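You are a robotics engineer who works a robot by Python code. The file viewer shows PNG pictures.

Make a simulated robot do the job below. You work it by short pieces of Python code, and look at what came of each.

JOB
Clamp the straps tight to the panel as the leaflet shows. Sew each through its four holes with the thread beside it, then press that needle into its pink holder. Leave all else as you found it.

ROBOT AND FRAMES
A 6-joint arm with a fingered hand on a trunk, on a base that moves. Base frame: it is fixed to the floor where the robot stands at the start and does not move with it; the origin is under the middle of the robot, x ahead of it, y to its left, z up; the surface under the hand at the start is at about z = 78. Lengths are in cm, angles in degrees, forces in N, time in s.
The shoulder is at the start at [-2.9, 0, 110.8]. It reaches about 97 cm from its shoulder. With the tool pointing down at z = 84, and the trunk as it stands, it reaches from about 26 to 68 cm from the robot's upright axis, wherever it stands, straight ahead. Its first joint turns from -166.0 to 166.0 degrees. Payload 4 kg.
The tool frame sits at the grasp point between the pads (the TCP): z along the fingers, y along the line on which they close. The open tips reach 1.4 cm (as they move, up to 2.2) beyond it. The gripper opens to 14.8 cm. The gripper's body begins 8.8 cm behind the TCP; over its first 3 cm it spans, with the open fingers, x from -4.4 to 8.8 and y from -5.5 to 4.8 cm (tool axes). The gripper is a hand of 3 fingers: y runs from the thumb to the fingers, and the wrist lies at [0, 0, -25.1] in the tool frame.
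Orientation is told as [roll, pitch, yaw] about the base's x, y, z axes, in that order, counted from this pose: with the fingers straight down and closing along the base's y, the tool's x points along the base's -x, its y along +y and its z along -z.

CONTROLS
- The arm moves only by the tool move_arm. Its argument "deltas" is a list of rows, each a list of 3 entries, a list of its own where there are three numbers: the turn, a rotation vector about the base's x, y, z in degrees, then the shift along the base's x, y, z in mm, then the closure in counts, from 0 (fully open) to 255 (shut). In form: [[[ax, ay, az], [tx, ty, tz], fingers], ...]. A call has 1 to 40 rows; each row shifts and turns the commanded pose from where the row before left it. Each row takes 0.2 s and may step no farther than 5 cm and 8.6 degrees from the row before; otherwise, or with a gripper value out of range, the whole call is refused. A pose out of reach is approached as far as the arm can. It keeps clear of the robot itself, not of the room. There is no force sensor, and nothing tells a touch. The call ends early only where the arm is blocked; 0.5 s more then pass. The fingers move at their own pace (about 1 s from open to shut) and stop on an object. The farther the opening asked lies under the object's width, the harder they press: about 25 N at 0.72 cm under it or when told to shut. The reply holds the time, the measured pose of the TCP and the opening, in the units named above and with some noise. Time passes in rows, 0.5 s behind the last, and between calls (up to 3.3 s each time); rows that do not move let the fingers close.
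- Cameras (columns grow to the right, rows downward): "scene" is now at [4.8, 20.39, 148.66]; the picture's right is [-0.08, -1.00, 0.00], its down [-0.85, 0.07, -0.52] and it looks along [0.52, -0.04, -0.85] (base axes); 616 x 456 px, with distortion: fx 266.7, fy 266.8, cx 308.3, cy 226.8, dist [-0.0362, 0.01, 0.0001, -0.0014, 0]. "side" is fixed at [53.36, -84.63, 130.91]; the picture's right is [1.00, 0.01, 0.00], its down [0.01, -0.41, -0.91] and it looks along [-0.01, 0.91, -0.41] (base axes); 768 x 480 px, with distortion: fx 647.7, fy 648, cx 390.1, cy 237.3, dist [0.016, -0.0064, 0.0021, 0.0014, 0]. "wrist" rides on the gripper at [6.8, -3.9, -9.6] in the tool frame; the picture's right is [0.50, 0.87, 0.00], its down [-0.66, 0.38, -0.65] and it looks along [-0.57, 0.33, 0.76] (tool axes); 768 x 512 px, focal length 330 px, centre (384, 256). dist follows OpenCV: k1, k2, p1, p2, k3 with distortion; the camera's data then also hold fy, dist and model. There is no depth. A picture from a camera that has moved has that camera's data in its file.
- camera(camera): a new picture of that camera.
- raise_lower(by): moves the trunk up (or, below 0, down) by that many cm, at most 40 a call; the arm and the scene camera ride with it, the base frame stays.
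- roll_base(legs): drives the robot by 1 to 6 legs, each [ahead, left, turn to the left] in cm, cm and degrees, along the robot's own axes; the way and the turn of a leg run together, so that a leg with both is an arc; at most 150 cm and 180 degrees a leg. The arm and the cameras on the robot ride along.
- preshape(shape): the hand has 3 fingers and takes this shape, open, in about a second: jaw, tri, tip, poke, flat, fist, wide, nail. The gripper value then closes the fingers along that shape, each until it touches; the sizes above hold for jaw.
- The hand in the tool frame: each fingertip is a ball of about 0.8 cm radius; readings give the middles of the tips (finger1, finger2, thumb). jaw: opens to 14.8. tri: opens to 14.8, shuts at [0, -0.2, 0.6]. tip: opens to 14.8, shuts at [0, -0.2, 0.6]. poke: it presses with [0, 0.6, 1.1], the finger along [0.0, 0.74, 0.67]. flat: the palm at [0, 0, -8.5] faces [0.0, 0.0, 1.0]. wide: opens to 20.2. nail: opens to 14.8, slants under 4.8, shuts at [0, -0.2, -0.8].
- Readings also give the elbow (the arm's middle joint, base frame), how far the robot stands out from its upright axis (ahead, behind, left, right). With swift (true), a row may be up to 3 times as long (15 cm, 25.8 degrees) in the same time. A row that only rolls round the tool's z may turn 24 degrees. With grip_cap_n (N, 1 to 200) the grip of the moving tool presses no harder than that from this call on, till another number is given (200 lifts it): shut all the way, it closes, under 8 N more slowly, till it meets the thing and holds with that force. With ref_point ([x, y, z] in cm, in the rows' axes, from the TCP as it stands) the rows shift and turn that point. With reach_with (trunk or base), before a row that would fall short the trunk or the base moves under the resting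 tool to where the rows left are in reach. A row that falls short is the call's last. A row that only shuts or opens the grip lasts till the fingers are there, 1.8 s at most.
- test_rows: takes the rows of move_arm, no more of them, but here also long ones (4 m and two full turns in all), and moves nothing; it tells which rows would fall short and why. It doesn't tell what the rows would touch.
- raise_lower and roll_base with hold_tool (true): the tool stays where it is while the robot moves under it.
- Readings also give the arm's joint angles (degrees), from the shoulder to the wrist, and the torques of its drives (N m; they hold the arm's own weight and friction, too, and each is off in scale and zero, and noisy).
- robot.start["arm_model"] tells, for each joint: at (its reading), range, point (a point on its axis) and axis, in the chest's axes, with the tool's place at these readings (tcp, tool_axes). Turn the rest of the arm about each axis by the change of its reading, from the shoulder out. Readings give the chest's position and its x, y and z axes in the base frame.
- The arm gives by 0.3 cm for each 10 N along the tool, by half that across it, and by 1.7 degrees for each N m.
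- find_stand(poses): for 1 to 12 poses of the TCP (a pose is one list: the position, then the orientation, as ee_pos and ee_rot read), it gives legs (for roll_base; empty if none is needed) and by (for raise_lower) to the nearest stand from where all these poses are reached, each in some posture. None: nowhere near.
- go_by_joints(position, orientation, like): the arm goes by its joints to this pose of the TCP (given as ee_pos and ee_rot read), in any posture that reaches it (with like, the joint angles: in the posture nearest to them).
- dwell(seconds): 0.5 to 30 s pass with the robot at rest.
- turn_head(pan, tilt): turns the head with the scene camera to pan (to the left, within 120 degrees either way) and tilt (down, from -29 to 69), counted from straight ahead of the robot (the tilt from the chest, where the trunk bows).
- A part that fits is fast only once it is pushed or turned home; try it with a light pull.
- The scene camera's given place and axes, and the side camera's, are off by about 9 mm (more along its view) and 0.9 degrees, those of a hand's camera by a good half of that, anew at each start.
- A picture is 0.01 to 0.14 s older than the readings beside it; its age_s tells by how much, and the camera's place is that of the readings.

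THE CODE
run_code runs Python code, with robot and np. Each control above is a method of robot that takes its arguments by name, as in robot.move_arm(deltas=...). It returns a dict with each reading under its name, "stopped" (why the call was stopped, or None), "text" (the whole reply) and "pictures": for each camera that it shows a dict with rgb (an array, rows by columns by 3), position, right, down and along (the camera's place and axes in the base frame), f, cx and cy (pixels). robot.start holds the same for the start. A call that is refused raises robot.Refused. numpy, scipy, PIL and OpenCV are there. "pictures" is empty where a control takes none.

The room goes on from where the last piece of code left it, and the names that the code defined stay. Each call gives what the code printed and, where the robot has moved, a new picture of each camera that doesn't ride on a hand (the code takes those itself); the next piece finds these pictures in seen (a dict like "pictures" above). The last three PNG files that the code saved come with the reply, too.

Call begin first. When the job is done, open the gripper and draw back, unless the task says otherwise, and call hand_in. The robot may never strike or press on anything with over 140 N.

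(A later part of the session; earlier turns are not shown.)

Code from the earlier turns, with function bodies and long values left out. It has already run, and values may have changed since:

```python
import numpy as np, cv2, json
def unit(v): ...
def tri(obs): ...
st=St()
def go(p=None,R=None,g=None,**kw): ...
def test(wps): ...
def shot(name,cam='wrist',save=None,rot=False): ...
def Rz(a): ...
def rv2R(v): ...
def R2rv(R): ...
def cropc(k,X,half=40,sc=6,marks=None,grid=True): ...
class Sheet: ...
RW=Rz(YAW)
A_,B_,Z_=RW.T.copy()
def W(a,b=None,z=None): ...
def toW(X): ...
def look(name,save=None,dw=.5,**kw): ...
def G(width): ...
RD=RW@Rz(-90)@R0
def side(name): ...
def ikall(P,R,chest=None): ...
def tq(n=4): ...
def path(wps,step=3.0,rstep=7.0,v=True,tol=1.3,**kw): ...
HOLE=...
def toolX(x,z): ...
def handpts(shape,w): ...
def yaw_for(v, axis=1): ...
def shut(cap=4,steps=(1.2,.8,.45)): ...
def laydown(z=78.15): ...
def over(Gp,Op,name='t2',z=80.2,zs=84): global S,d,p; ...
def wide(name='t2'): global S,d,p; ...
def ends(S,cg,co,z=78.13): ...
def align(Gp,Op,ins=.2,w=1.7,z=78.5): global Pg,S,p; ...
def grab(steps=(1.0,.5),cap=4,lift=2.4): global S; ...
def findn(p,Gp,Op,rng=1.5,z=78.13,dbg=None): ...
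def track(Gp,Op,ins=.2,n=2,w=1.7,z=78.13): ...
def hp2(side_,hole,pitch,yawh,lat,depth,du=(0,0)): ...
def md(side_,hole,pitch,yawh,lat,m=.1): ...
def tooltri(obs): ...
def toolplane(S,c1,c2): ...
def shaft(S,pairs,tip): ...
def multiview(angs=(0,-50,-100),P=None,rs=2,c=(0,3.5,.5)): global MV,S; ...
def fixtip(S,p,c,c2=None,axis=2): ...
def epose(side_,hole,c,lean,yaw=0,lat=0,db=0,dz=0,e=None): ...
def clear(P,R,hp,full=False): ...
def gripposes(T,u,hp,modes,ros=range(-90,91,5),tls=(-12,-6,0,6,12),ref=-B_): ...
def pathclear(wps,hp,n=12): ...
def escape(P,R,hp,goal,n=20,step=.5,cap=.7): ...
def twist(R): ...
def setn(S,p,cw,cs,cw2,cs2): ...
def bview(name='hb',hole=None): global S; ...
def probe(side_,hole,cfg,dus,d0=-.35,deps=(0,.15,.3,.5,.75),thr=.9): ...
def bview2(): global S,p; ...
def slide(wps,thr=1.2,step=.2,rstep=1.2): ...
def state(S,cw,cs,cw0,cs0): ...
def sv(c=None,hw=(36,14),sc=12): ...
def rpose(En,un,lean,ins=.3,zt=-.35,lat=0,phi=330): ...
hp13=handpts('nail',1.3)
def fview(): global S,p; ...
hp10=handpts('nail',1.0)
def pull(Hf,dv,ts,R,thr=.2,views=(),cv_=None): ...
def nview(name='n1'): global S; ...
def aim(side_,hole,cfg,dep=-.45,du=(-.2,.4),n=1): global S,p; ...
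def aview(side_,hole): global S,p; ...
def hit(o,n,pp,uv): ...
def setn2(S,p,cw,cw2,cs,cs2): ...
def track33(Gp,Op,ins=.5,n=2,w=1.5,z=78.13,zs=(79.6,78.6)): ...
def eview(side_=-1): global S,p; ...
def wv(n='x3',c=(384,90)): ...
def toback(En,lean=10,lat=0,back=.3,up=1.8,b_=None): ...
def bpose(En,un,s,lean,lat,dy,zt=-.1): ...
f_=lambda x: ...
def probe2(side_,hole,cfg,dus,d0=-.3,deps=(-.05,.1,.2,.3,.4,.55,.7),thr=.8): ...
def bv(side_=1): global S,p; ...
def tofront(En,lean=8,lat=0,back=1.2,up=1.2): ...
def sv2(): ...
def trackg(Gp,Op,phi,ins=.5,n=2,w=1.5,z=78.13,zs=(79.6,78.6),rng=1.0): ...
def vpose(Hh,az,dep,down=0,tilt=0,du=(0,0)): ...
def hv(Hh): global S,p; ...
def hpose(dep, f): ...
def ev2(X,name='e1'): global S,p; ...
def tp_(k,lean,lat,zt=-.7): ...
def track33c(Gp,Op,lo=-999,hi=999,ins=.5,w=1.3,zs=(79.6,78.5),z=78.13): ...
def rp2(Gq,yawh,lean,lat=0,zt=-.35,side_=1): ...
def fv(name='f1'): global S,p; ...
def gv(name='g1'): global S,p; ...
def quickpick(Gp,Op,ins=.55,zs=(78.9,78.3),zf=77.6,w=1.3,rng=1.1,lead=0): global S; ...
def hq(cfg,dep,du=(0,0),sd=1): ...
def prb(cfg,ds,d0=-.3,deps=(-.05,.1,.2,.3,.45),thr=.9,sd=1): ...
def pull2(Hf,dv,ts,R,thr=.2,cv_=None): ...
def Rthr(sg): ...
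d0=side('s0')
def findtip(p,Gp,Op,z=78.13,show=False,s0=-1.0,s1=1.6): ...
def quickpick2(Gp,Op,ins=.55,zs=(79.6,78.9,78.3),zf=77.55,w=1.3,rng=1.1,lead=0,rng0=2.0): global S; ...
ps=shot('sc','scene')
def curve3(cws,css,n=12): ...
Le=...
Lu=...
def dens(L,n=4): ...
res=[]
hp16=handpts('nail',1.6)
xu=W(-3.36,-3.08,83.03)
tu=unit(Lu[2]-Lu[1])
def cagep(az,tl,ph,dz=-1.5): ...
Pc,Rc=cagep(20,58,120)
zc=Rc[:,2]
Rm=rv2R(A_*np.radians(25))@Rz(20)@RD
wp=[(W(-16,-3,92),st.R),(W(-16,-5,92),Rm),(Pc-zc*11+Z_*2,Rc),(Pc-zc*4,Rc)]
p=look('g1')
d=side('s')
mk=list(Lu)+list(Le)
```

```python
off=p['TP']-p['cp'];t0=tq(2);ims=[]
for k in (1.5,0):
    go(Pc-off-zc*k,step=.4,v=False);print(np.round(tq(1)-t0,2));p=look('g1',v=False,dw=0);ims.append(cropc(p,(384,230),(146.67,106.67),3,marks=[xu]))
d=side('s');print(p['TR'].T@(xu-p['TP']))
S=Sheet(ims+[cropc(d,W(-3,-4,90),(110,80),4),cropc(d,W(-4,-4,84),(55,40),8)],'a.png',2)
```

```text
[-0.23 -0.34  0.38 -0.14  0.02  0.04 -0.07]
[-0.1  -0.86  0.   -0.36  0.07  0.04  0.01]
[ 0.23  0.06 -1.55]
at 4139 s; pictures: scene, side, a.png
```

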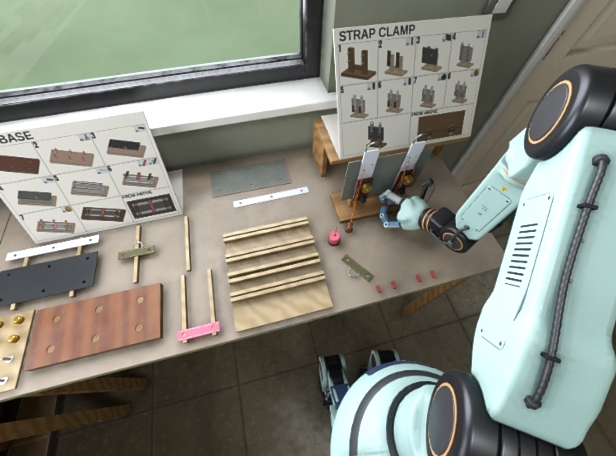

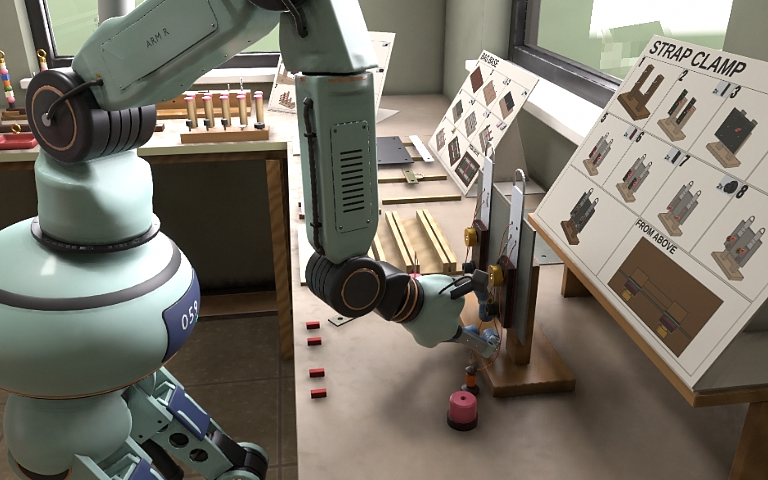

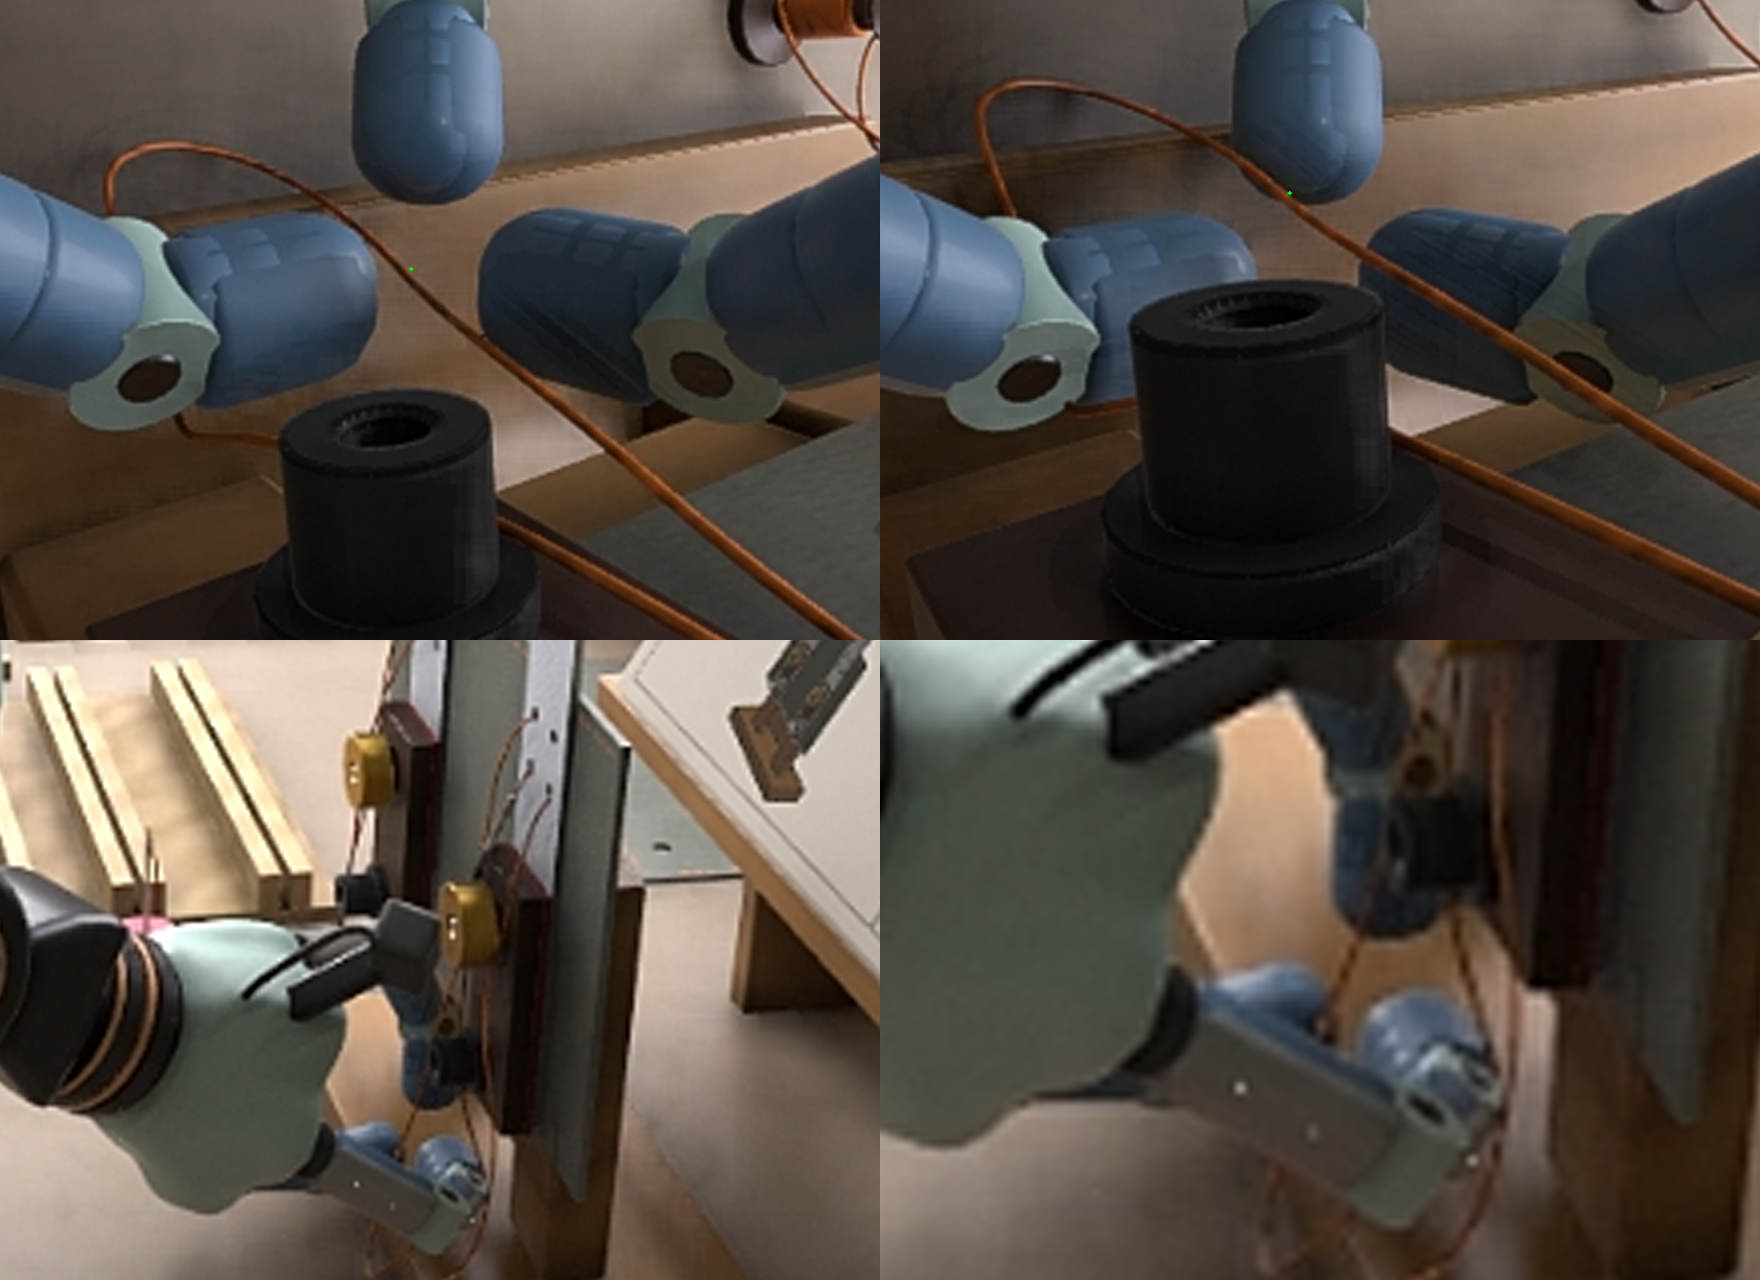

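```python
shut(5,(.8,));ims=[]
go(st.p-zc*5,step=.5,v=False);p=look('g1',v=False,dw=0);d=side('s');ims+=[cropc(p,(384,230),(220,160),2),cropc(d,W(-6,-4,89),(110,80),4)]
go(W(-14,-4.5,92),step=.8,v=False);p=look('g1',v=False,dw=0);d=side('s');ims+=[cropc(p,(384,230),(220,160),2),cropc(d,W(-8,-4,91),(110,80),4)]
S=Sheet(ims,'a.png',2)
```

```text
0.0 [[0.64, 0.39, -0.69], [-0.71, 0.37, -0.72], [-0.05, -0.61, -0.71]]
at 4152 s; pictures: scene, side, a.png
```

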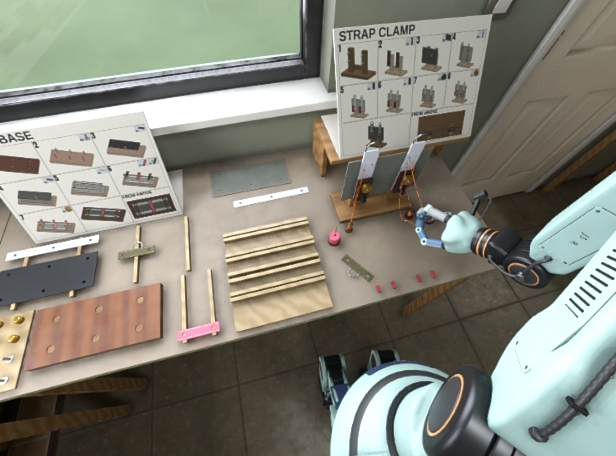

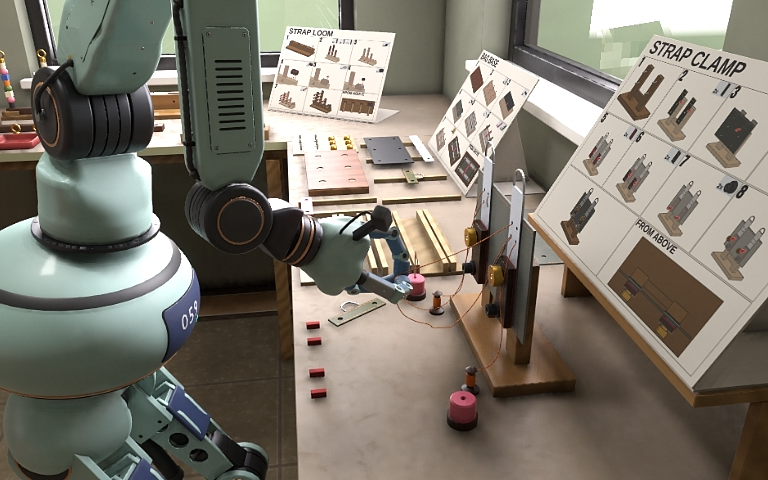

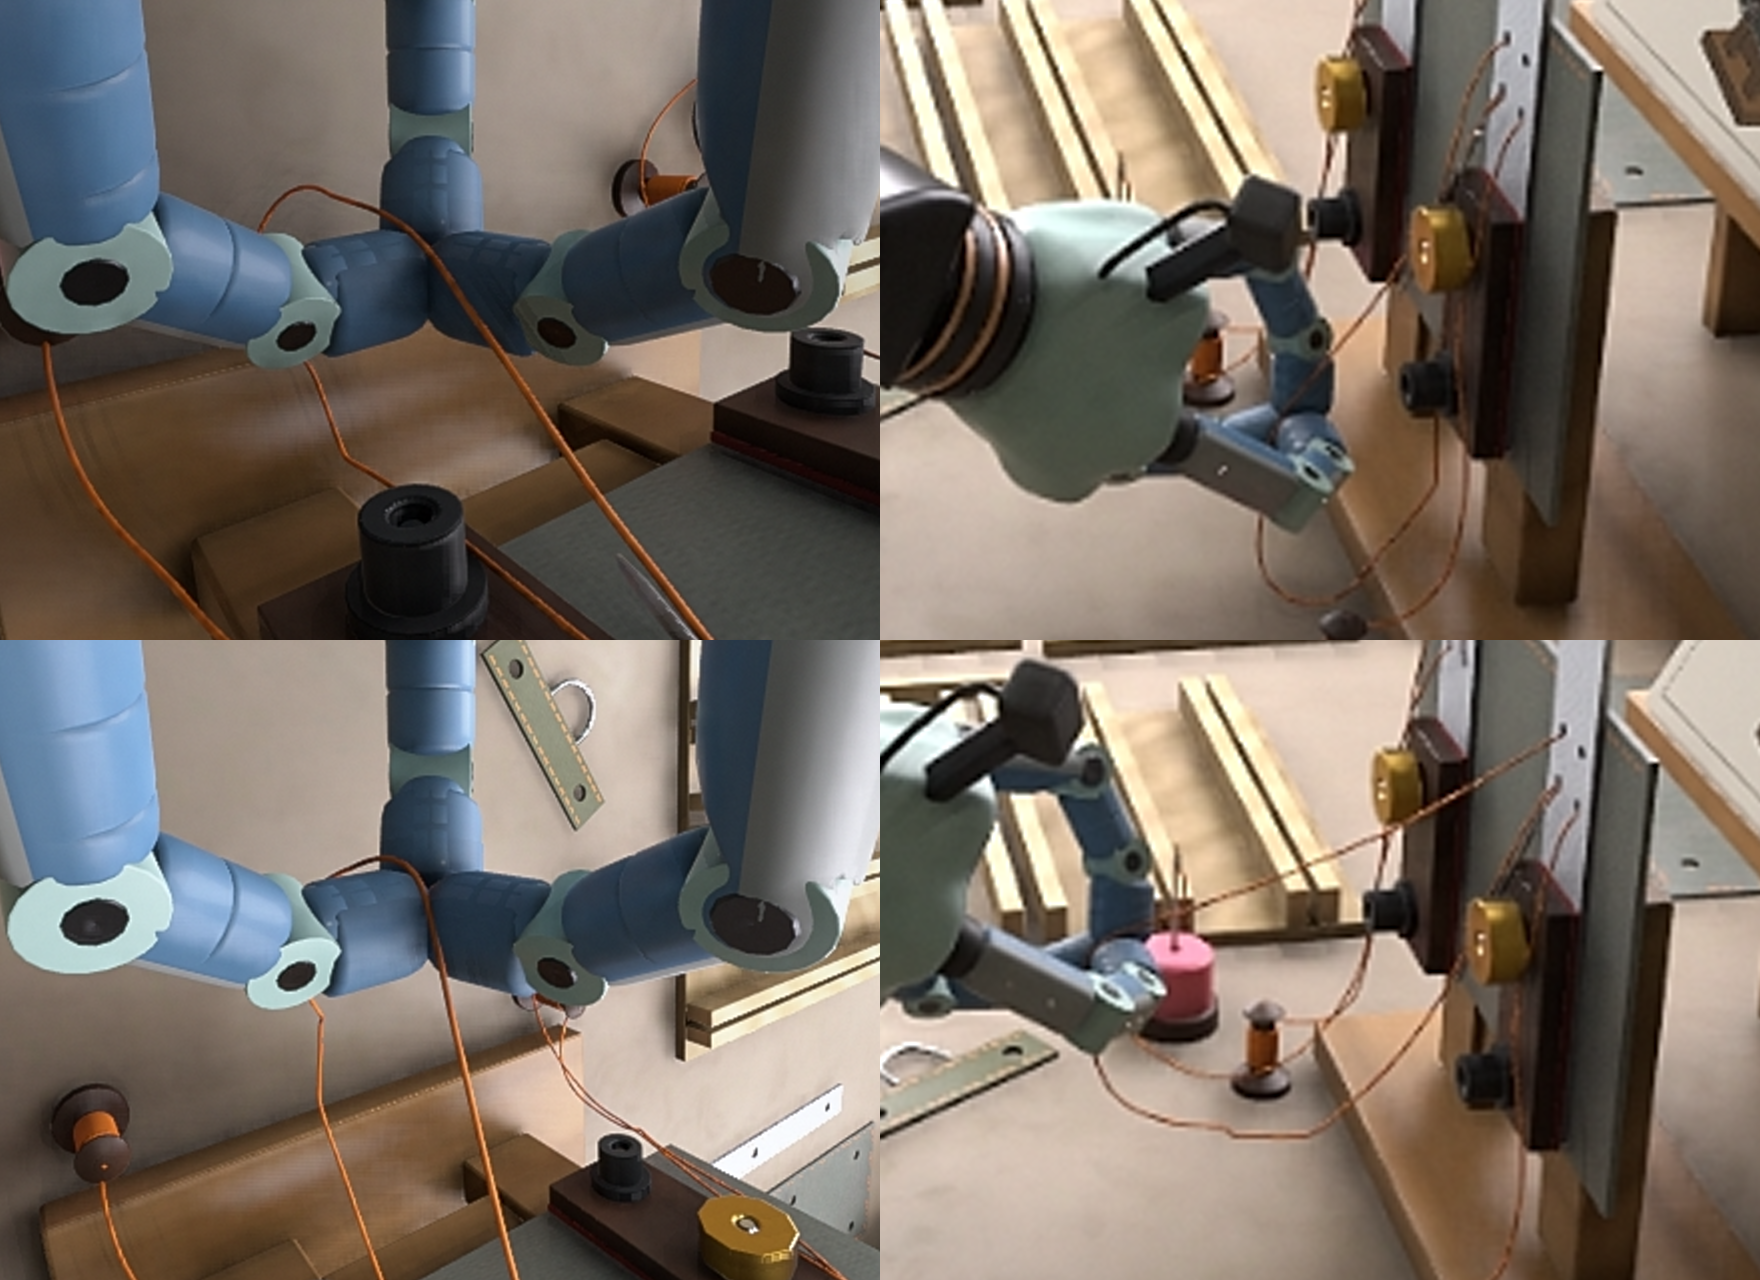

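```python
Hu=W(-.82,*HOLE['R']['ui'])
def arcp(r,el,b=-4.5): return W(-.82-r*np.cos(np.radians(el)),b,99.2+r*np.sin(np.radians(el)))
wp=[(arcp(18,-10),Rc),(arcp(20,15),Rc),(arcp(20.5,40),Rc),(arcp(21,62),Rc),(arcp(26,66),Rc)]
print(test(wp),pathclear(wp,hp10));ims=[];t0=tq(1)
for w_ in wp[:4]:
    go(*w_,step=1,v=False);print(np.round(tq(1)-t0,2));d=side('s');ims.append(cropc(d,W(-8,-4,101),(88,128),2.5))
S=Sheet(ims,'a.png',4)
```

```text
every row is in reach
fingertips at the last pose, as now bent (base frame): [[56.4, -11.7, 123.1], [55.5, -10.7, 122.7], [56.3, -10.7, 123.8]] [np.float64(9.83), np.float64(14.77), np.float64(16.16), np.float64(14.21), np.float64(14.21)]
[ 0.15  1.69 -0.03 -0.8   0.1  -0.06  0.04]
[-0.38  4.43  0.34 -3.22  0.28 -0.13 -0.01]
[-0.53  5.85 -0.21 -5.74  0.42 -0.33  0.  ]
[-0.62  4.6   0.21 -7.    0.52 -0.48 -0.03]
at 4168 s; pictures: scene, side, a.png
```

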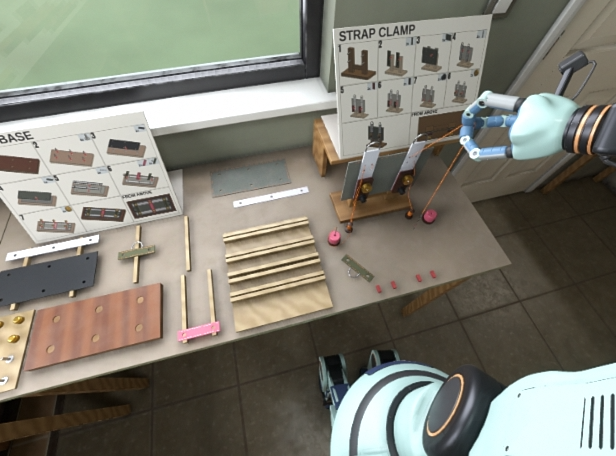

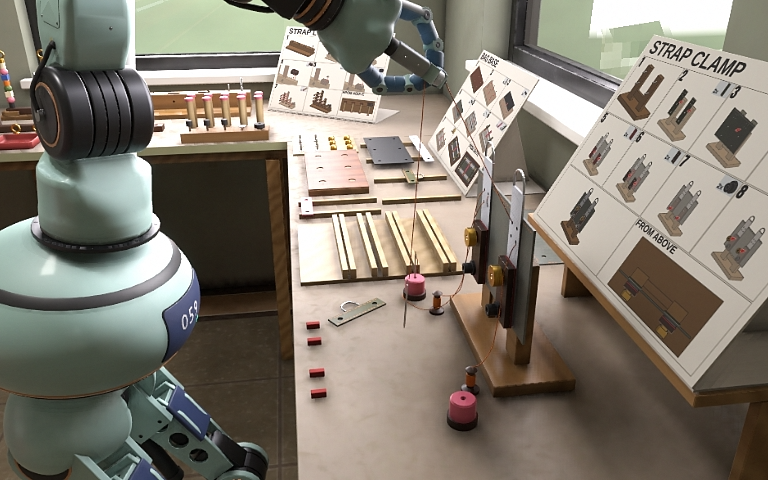

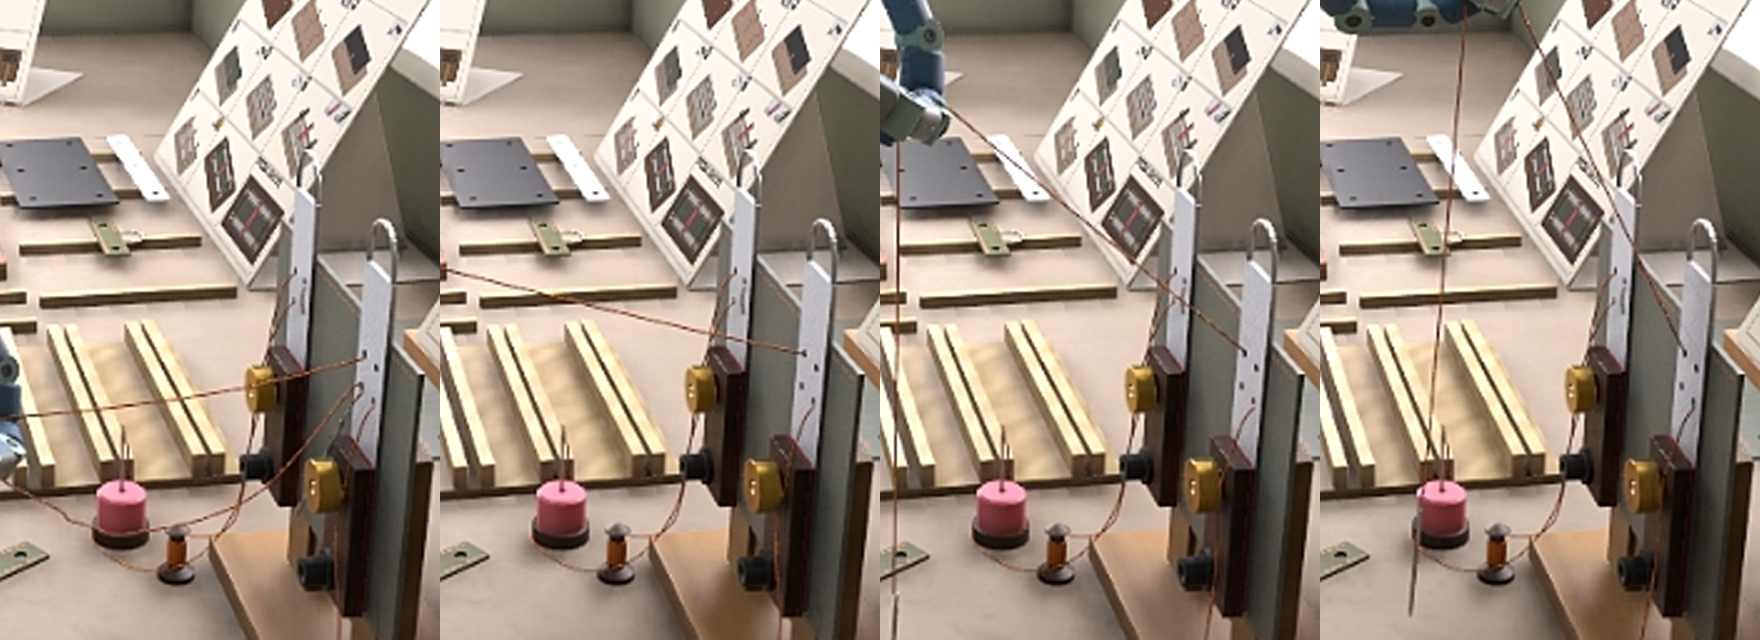

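```python
go(W(-19.5,0.5,111),step=.6,v=False);robot.dwell(seconds=2);d0=side('s0');ps=shot('sc','scene')
S=Sheet([cropc(d0,W(-18,0,88),(88,88),5),cropc(ps,W(-18,0,88),(55,55),8)],'a.png')
```

```text
t4174 pos [ 48.22  -7.31 111.17] rot [-56.1  16.4 130.5] err [-0.06 -0.02  0.17] [-0.54  0.09  0.47] w 0.0 q [50.4, -12.9, 0.0, 146.7, 78.9, 64.8, 27.2] 
t: 4173.7
ee_pos: [48.22, -7.31, 111.17]
ee_rot: [-56.1, 16.4, 130.5]
grip_width: 0.0
shape: nail
fingertips: [[0.64, 0.39, -0.69], [-0.71, 0.37, -0.72], [-0.05, -0.61, -0.71]]
joint angles: [50.4, -12.9, 0.0, 146.7, 78.9, 64.8, 27.2]
joint torques: [0.24, -4.51, 0.46, -7.94, 0.2, 0.6, -0.04]
elbow: [15.61, 3.49, 147.98]
out of reach, approached as far as the arm can: row 21 (row 21: joint 3 at its end (1 is at the shoulder); short by 0.4 cm and 0.0 degrees)
joints allow a turn about the tool's z of: [140.0, -190.0]
trunk travel left (down, up): [-25.9, 5.8]
robot x, y, heading: [16.06, -0.3, -0.0]
stands out: [34.0, 28.8, 34.0, 26.0]
chest position: [10.2, -0.03, 111.3]
chest axes: [[0.9891, -0.003, -0.1475], [0.0031, 1.0, 0.0], [0.1475, -0.0005, 0.9891]]
head pan, tilt: [-4.6, 58.6]
Traceback (most recent call last):
  File "code554", line 1, in <module>
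    go(W(-19.5,0.5,111),step=.6,v=False);robot.dwell(seconds=2);d0=side('s0');ps=shot('sc','scene')
    ~~^^^^^^^^^^^^^^^^^^^^^^^^^^^^^^^^^^
  File "code3", line 32, in go
    def go(p=None,R=None,g=None,**kw): return path([(p,R,g)],**kw)
                                              ~~~~^^^^^^^^^^^^^^^^
  File "code90", line 16, in path
    rep(r); print(r['text']); sync(); raise RuntimeError('stopped/short '+str(r['stopped']))
                                      ^^^^^^^^^^^^^^^^^^^^^^^^^^^^^^^^^^^^^^^^^^^^^^^^^^^^^^
RuntimeError: stopped/short None
at 4174 s; pictures: scene, side
```

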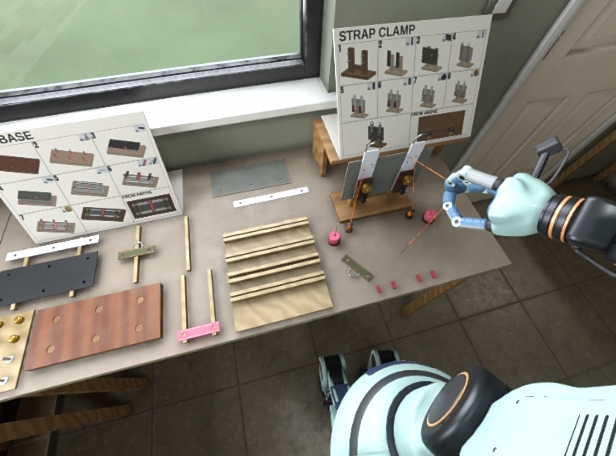

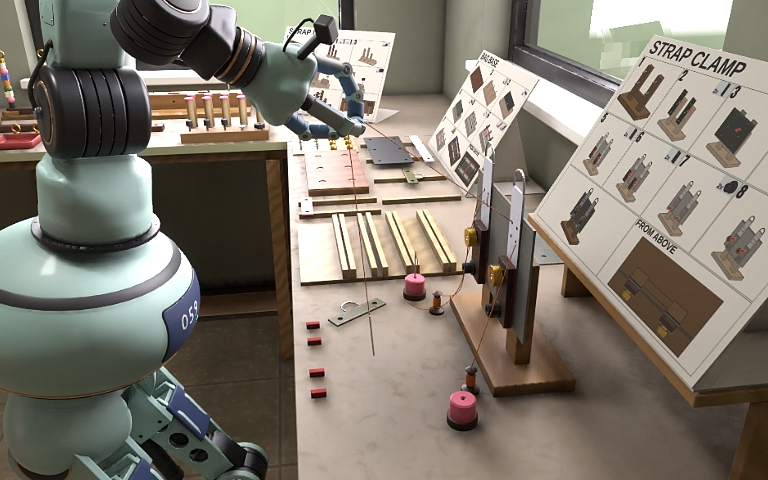

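```python
d0=side('s0');robot.dwell(seconds=.5);d1=side('s1');ps=shot('sc','scene')
S=Sheet([cropc(d0,W(-18,0,83),(55,55),5),cropc(d1,W(-18,0,83),(55,55),5),cropc(ps,W(-18,0,83),(27.5,27.5),10)],'a.png',3)
```

```text
at 4178 s; pictures: scene, side, a.png
```

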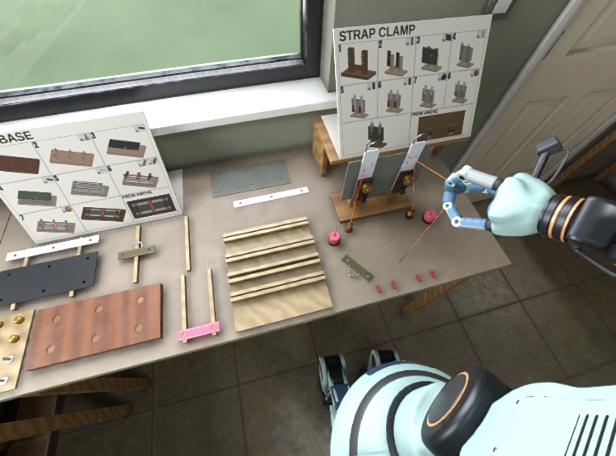

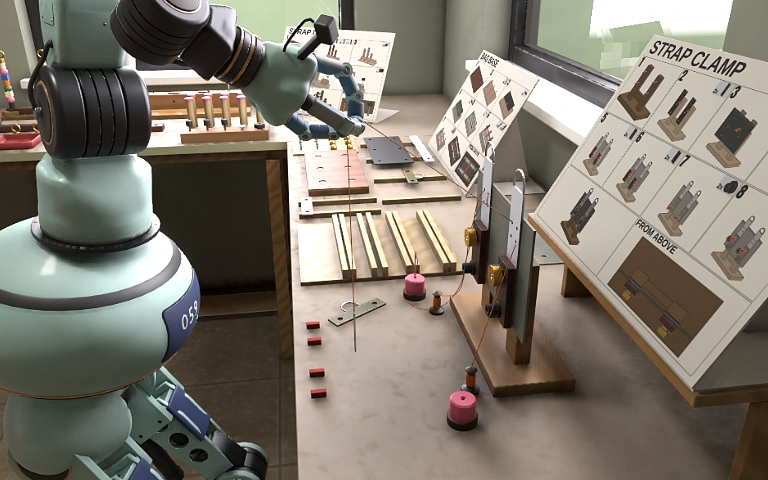

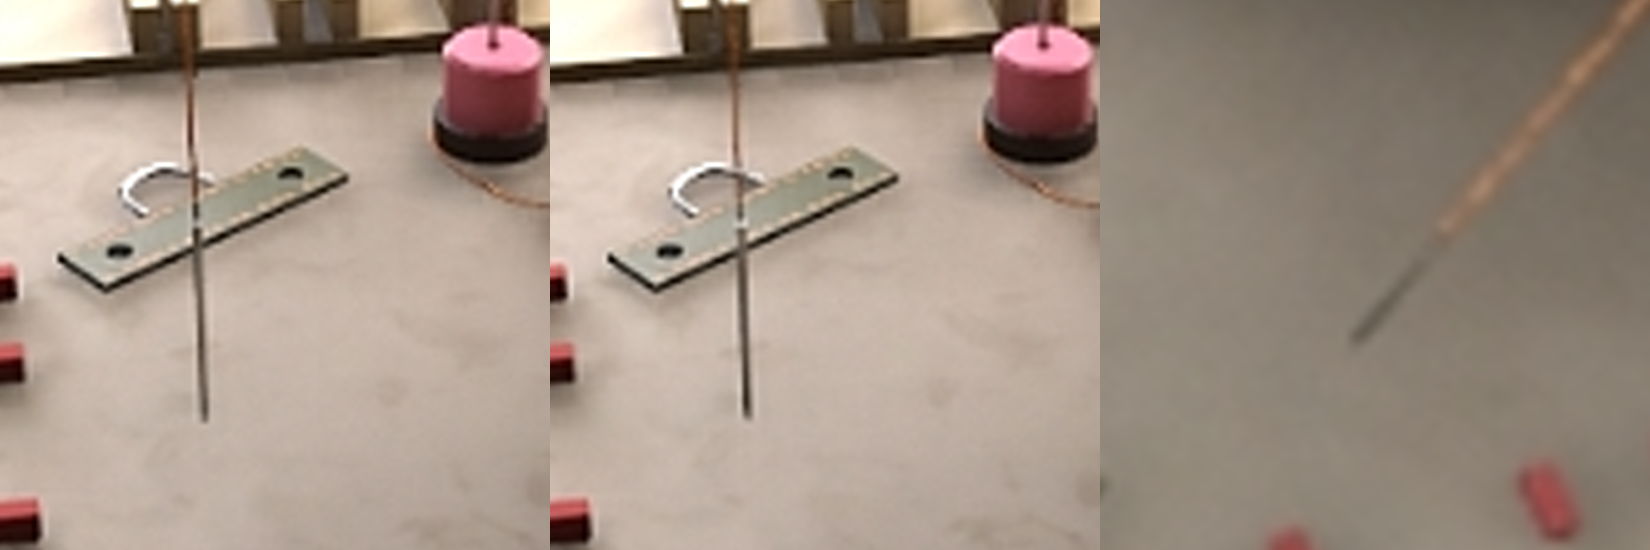

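```python
X,e=tri([S(205,420),S(1353,345)]);print(toW(X),e,toW(st.p))
Rv=Rz(-150)@RD
wp=[(W(-18,0,109.8),Rc),(W(-10,0,107.5),Rc),(W(-9.5,-.5,101),Rc)]
print(test(wp),pathclear(wp,hp10));ims=[]
for w_ in wp:
    go(*w_,step=.5,v=False);ims.append(cropc(side('s'),W(-14,0,86),(66,88),4))
S=Sheet(ims,'a.png',3)
```

```text
[-19.32  -0.34  78.91] [array([ 5.4, -2.1]), array([1.2, 2.7])] [-19.56   0.49 111.17]
every row is in reach
fingertips at the last pose, as now bent (base frame): [[57.9, -7.5, 101.2], [57.3, -6.5, 100.8], [58.0, -6.5, 101.9]] [np.float64(16.94), np.float64(8.72), np.float64(8.1)]
at 4188 s; pictures: scene, side, a.png
```

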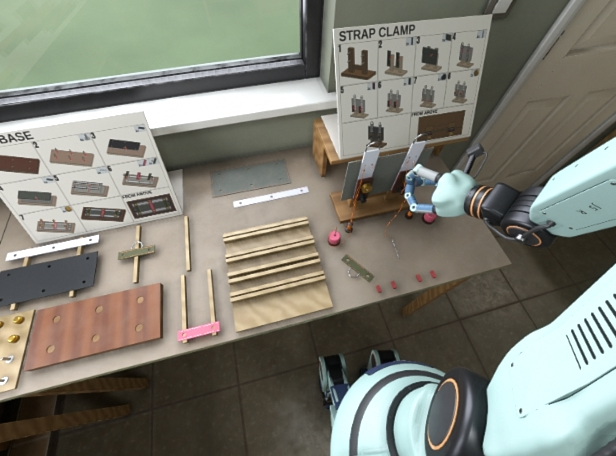

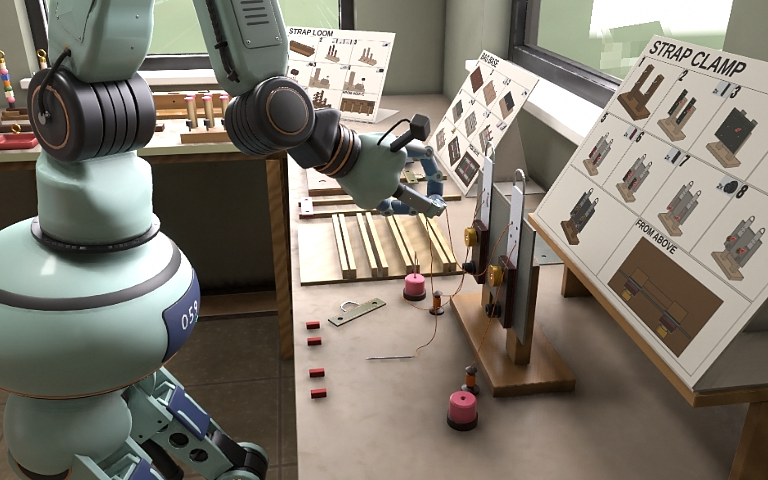

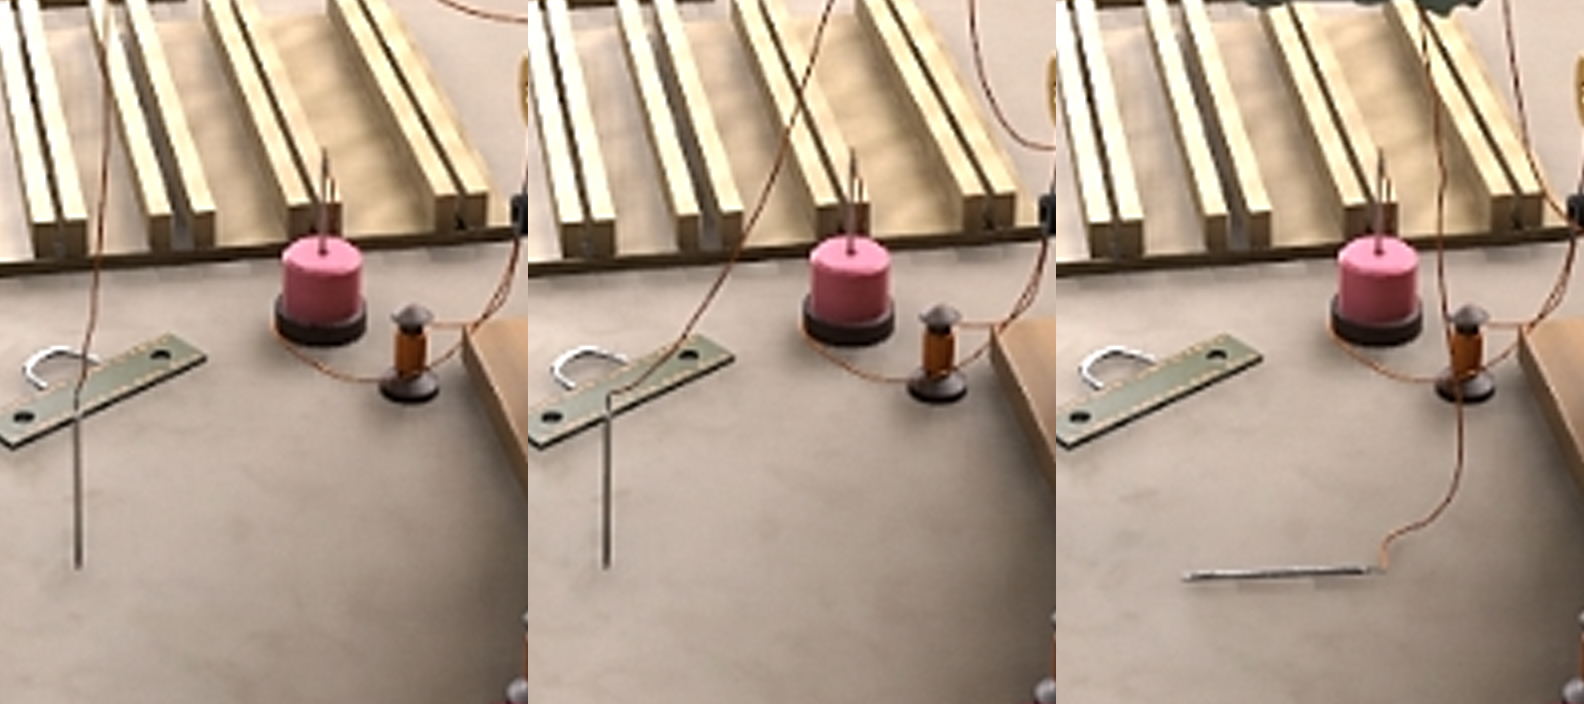

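```python
ax_=np.cross(zc,-Z_);Rv=rv2R(unit(ax_)*np.arccos(-zc[2]))@Rc;print(np.degrees(R2rv(Rv@RD.T)))
wp=[(W(-13,0,94),Rv)];print(test(wp),pathclear(wp,hp10),clear(*wp[0],handpts('nail',8)))
path(wp,step=1,rstep=5,v=False);d0=side('s0')
go(g=G(9),v=False);d1=side('s1');go(st.p+Z_*4-A_*2,step=1,v=False);d2=side('s2');p=look('t1',v=False,dw=0)
S=Sheet([cropc(x,W(-11,0,88),(88,88),10/3) for x in (d0,d1,d2)],'a.png',3)
```

```text
[  -0.     -0.   -140.98]
every row is in reach
fingertips at the last pose, as now bent (base frame): [[54.9, -7.1, 94.8], [53.9, -6.4, 94.7], [55.2, -6.1, 94.7]] [np.float64(2.4)] 2.3963130499864196
at 4198 s; pictures: scene, side, a.png
```

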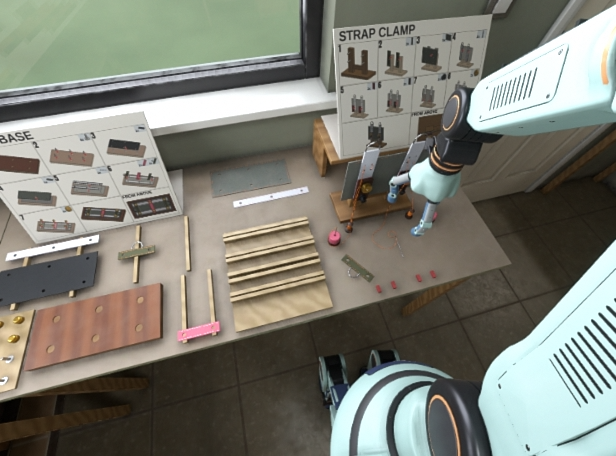

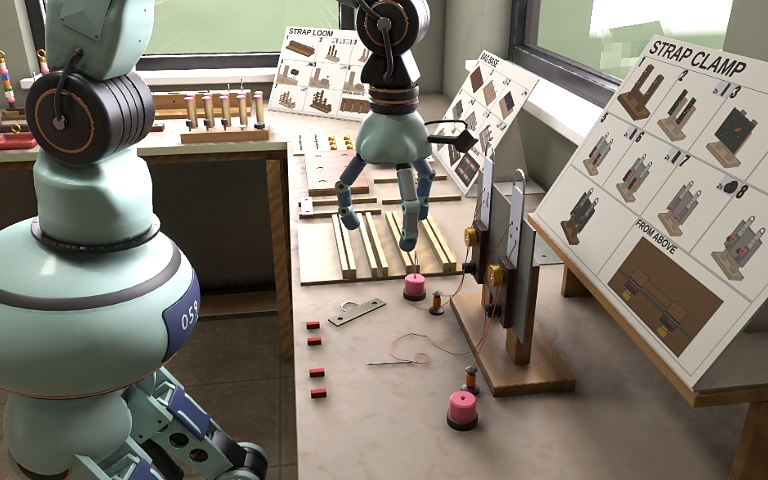

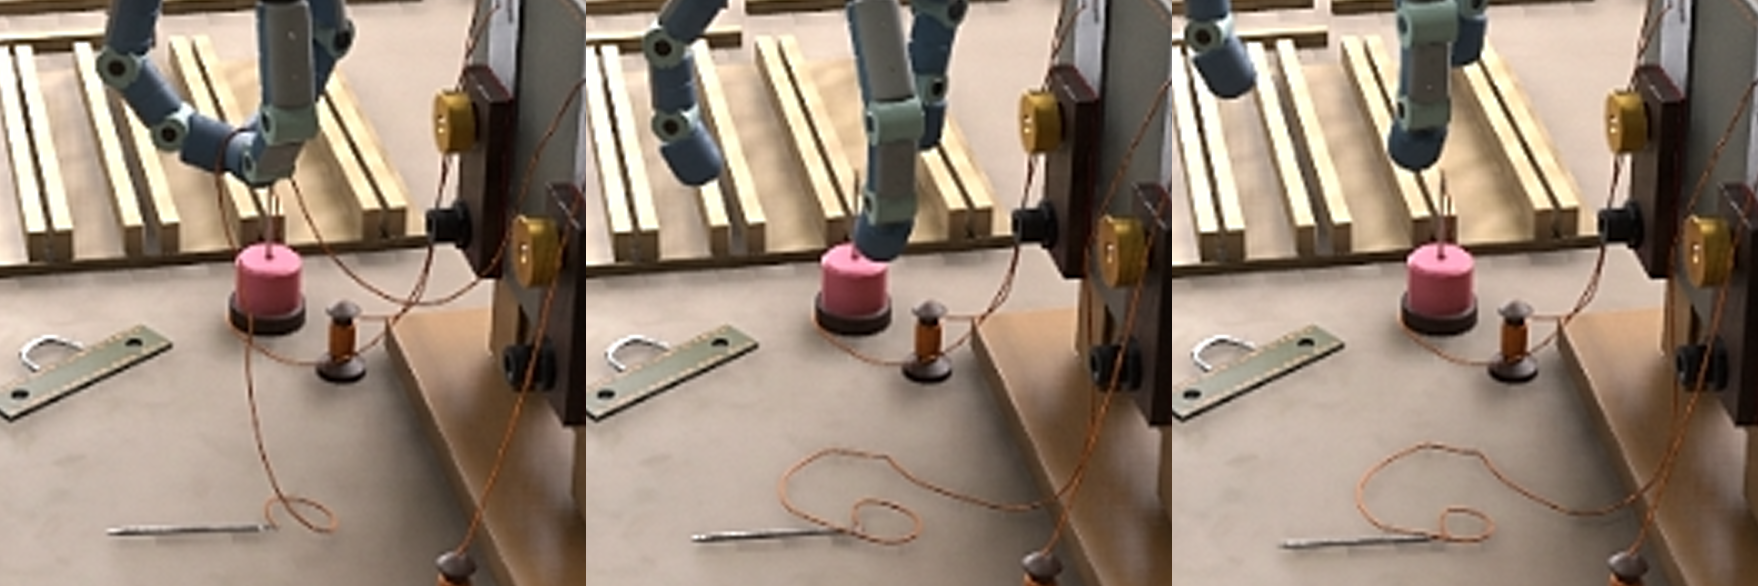

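```python
Gp,Op=ends(S,(1281,546),(1442,538));v=unit(Op-Gp);Op=Gp+v*7.15
st.g=G(1.3);go(np.r_[(Gp-v*1.0-B_*.8)[:2],82],Rz(yaw_for(v)-120)@RD,step=2.5,rstep=6,v=False)
p=look('t1',v=False,dw=0);Gp,Op=findn(p,Gp-B_*.8,Op-B_*.8,rng=2.5);v=unit(Op-Gp);s_=findtip(p,Gp,Op);print(s_,toW(Gp),toW(Op))
S=Sheet([cropc(p,(384,200),(220,200),3,marks=[Gp,Gp+v*s_,Op])],'a.png')
```

```text
grip end [-18.99  -2.62  78.13] other [-12.3   -3.04  78.13] len 6.7
findn score 33 dt 0.13 -0.03
-0.39999999999999947 [-18.99  -3.29  78.13] [-11.86  -3.9   78.13]
at 4203 s; pictures: scene, side, a.png
```

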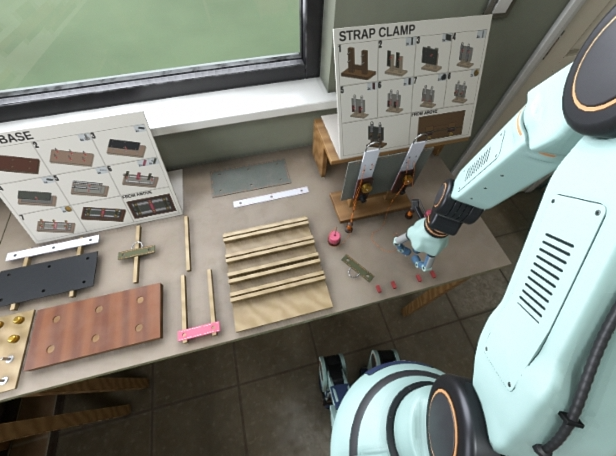

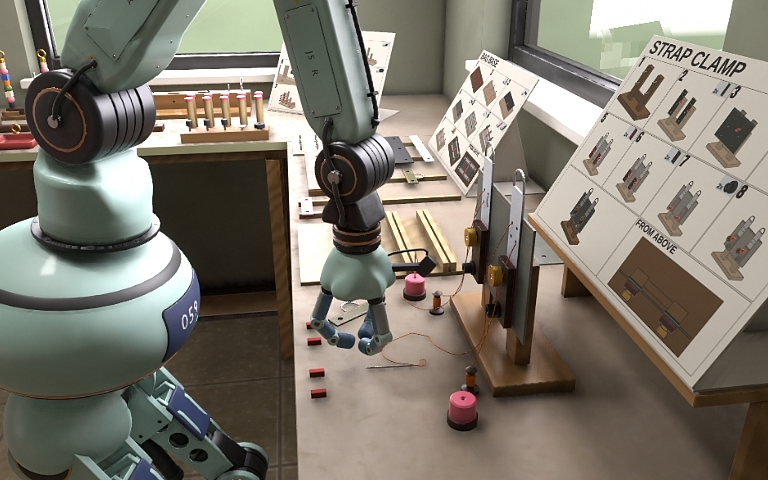

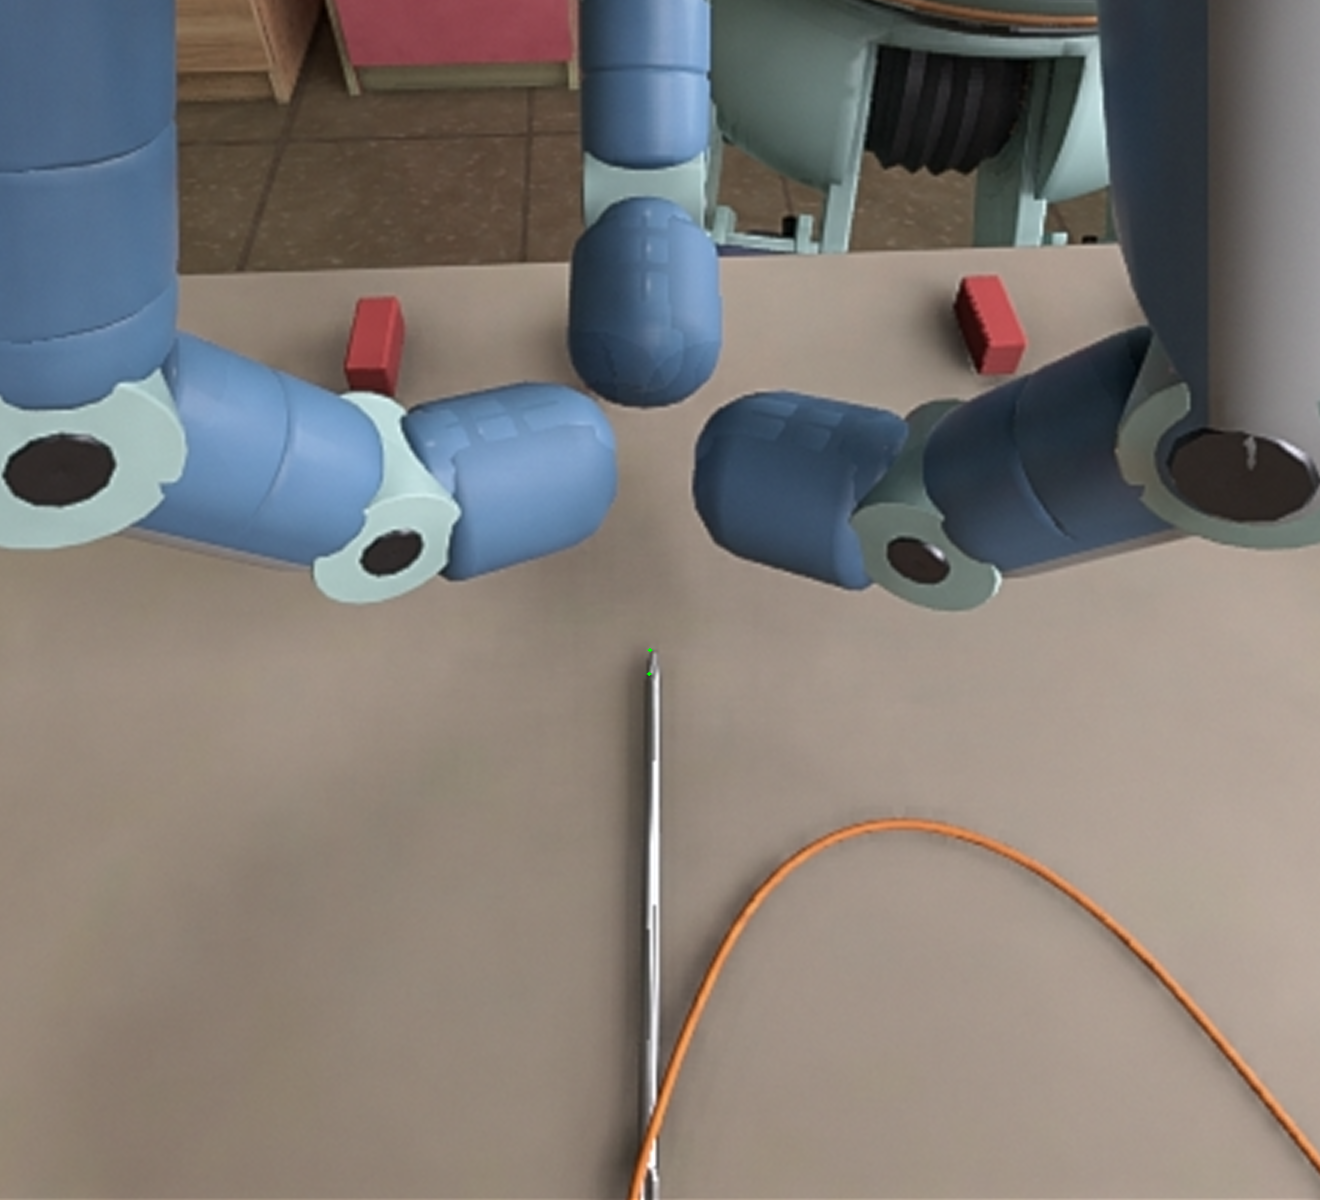

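```python
Gp=Gp+v*s_;Op=Gp+v*7.15
Gp,Op=quickpick2(Gp,Op,ins=.58,rng0=1.5)
```

```text
findn score 33 dt -0.50 -0.50
tip shift 0.20
findn score 30 dt 0.00 -0.10
tip shift 0.08
findn score 26 dt -0.10 -0.23
tip shift 0.08
findn score 22 dt -0.20 -0.17
tip shift 0.15
0.06 [[0.67, 0.41, -0.83], [-0.69, 0.42, -0.78], [0.06, -0.77, -0.83]]
[[0.67, 0.41, -0.83], [-0.69, 0.42, -0.78], [0.06, -0.77, -0.83]] [-18.96  -4.1   78.13] [-11.86  -4.91  78.13]
at 4216 s; pictures: scene, side, a.png
```

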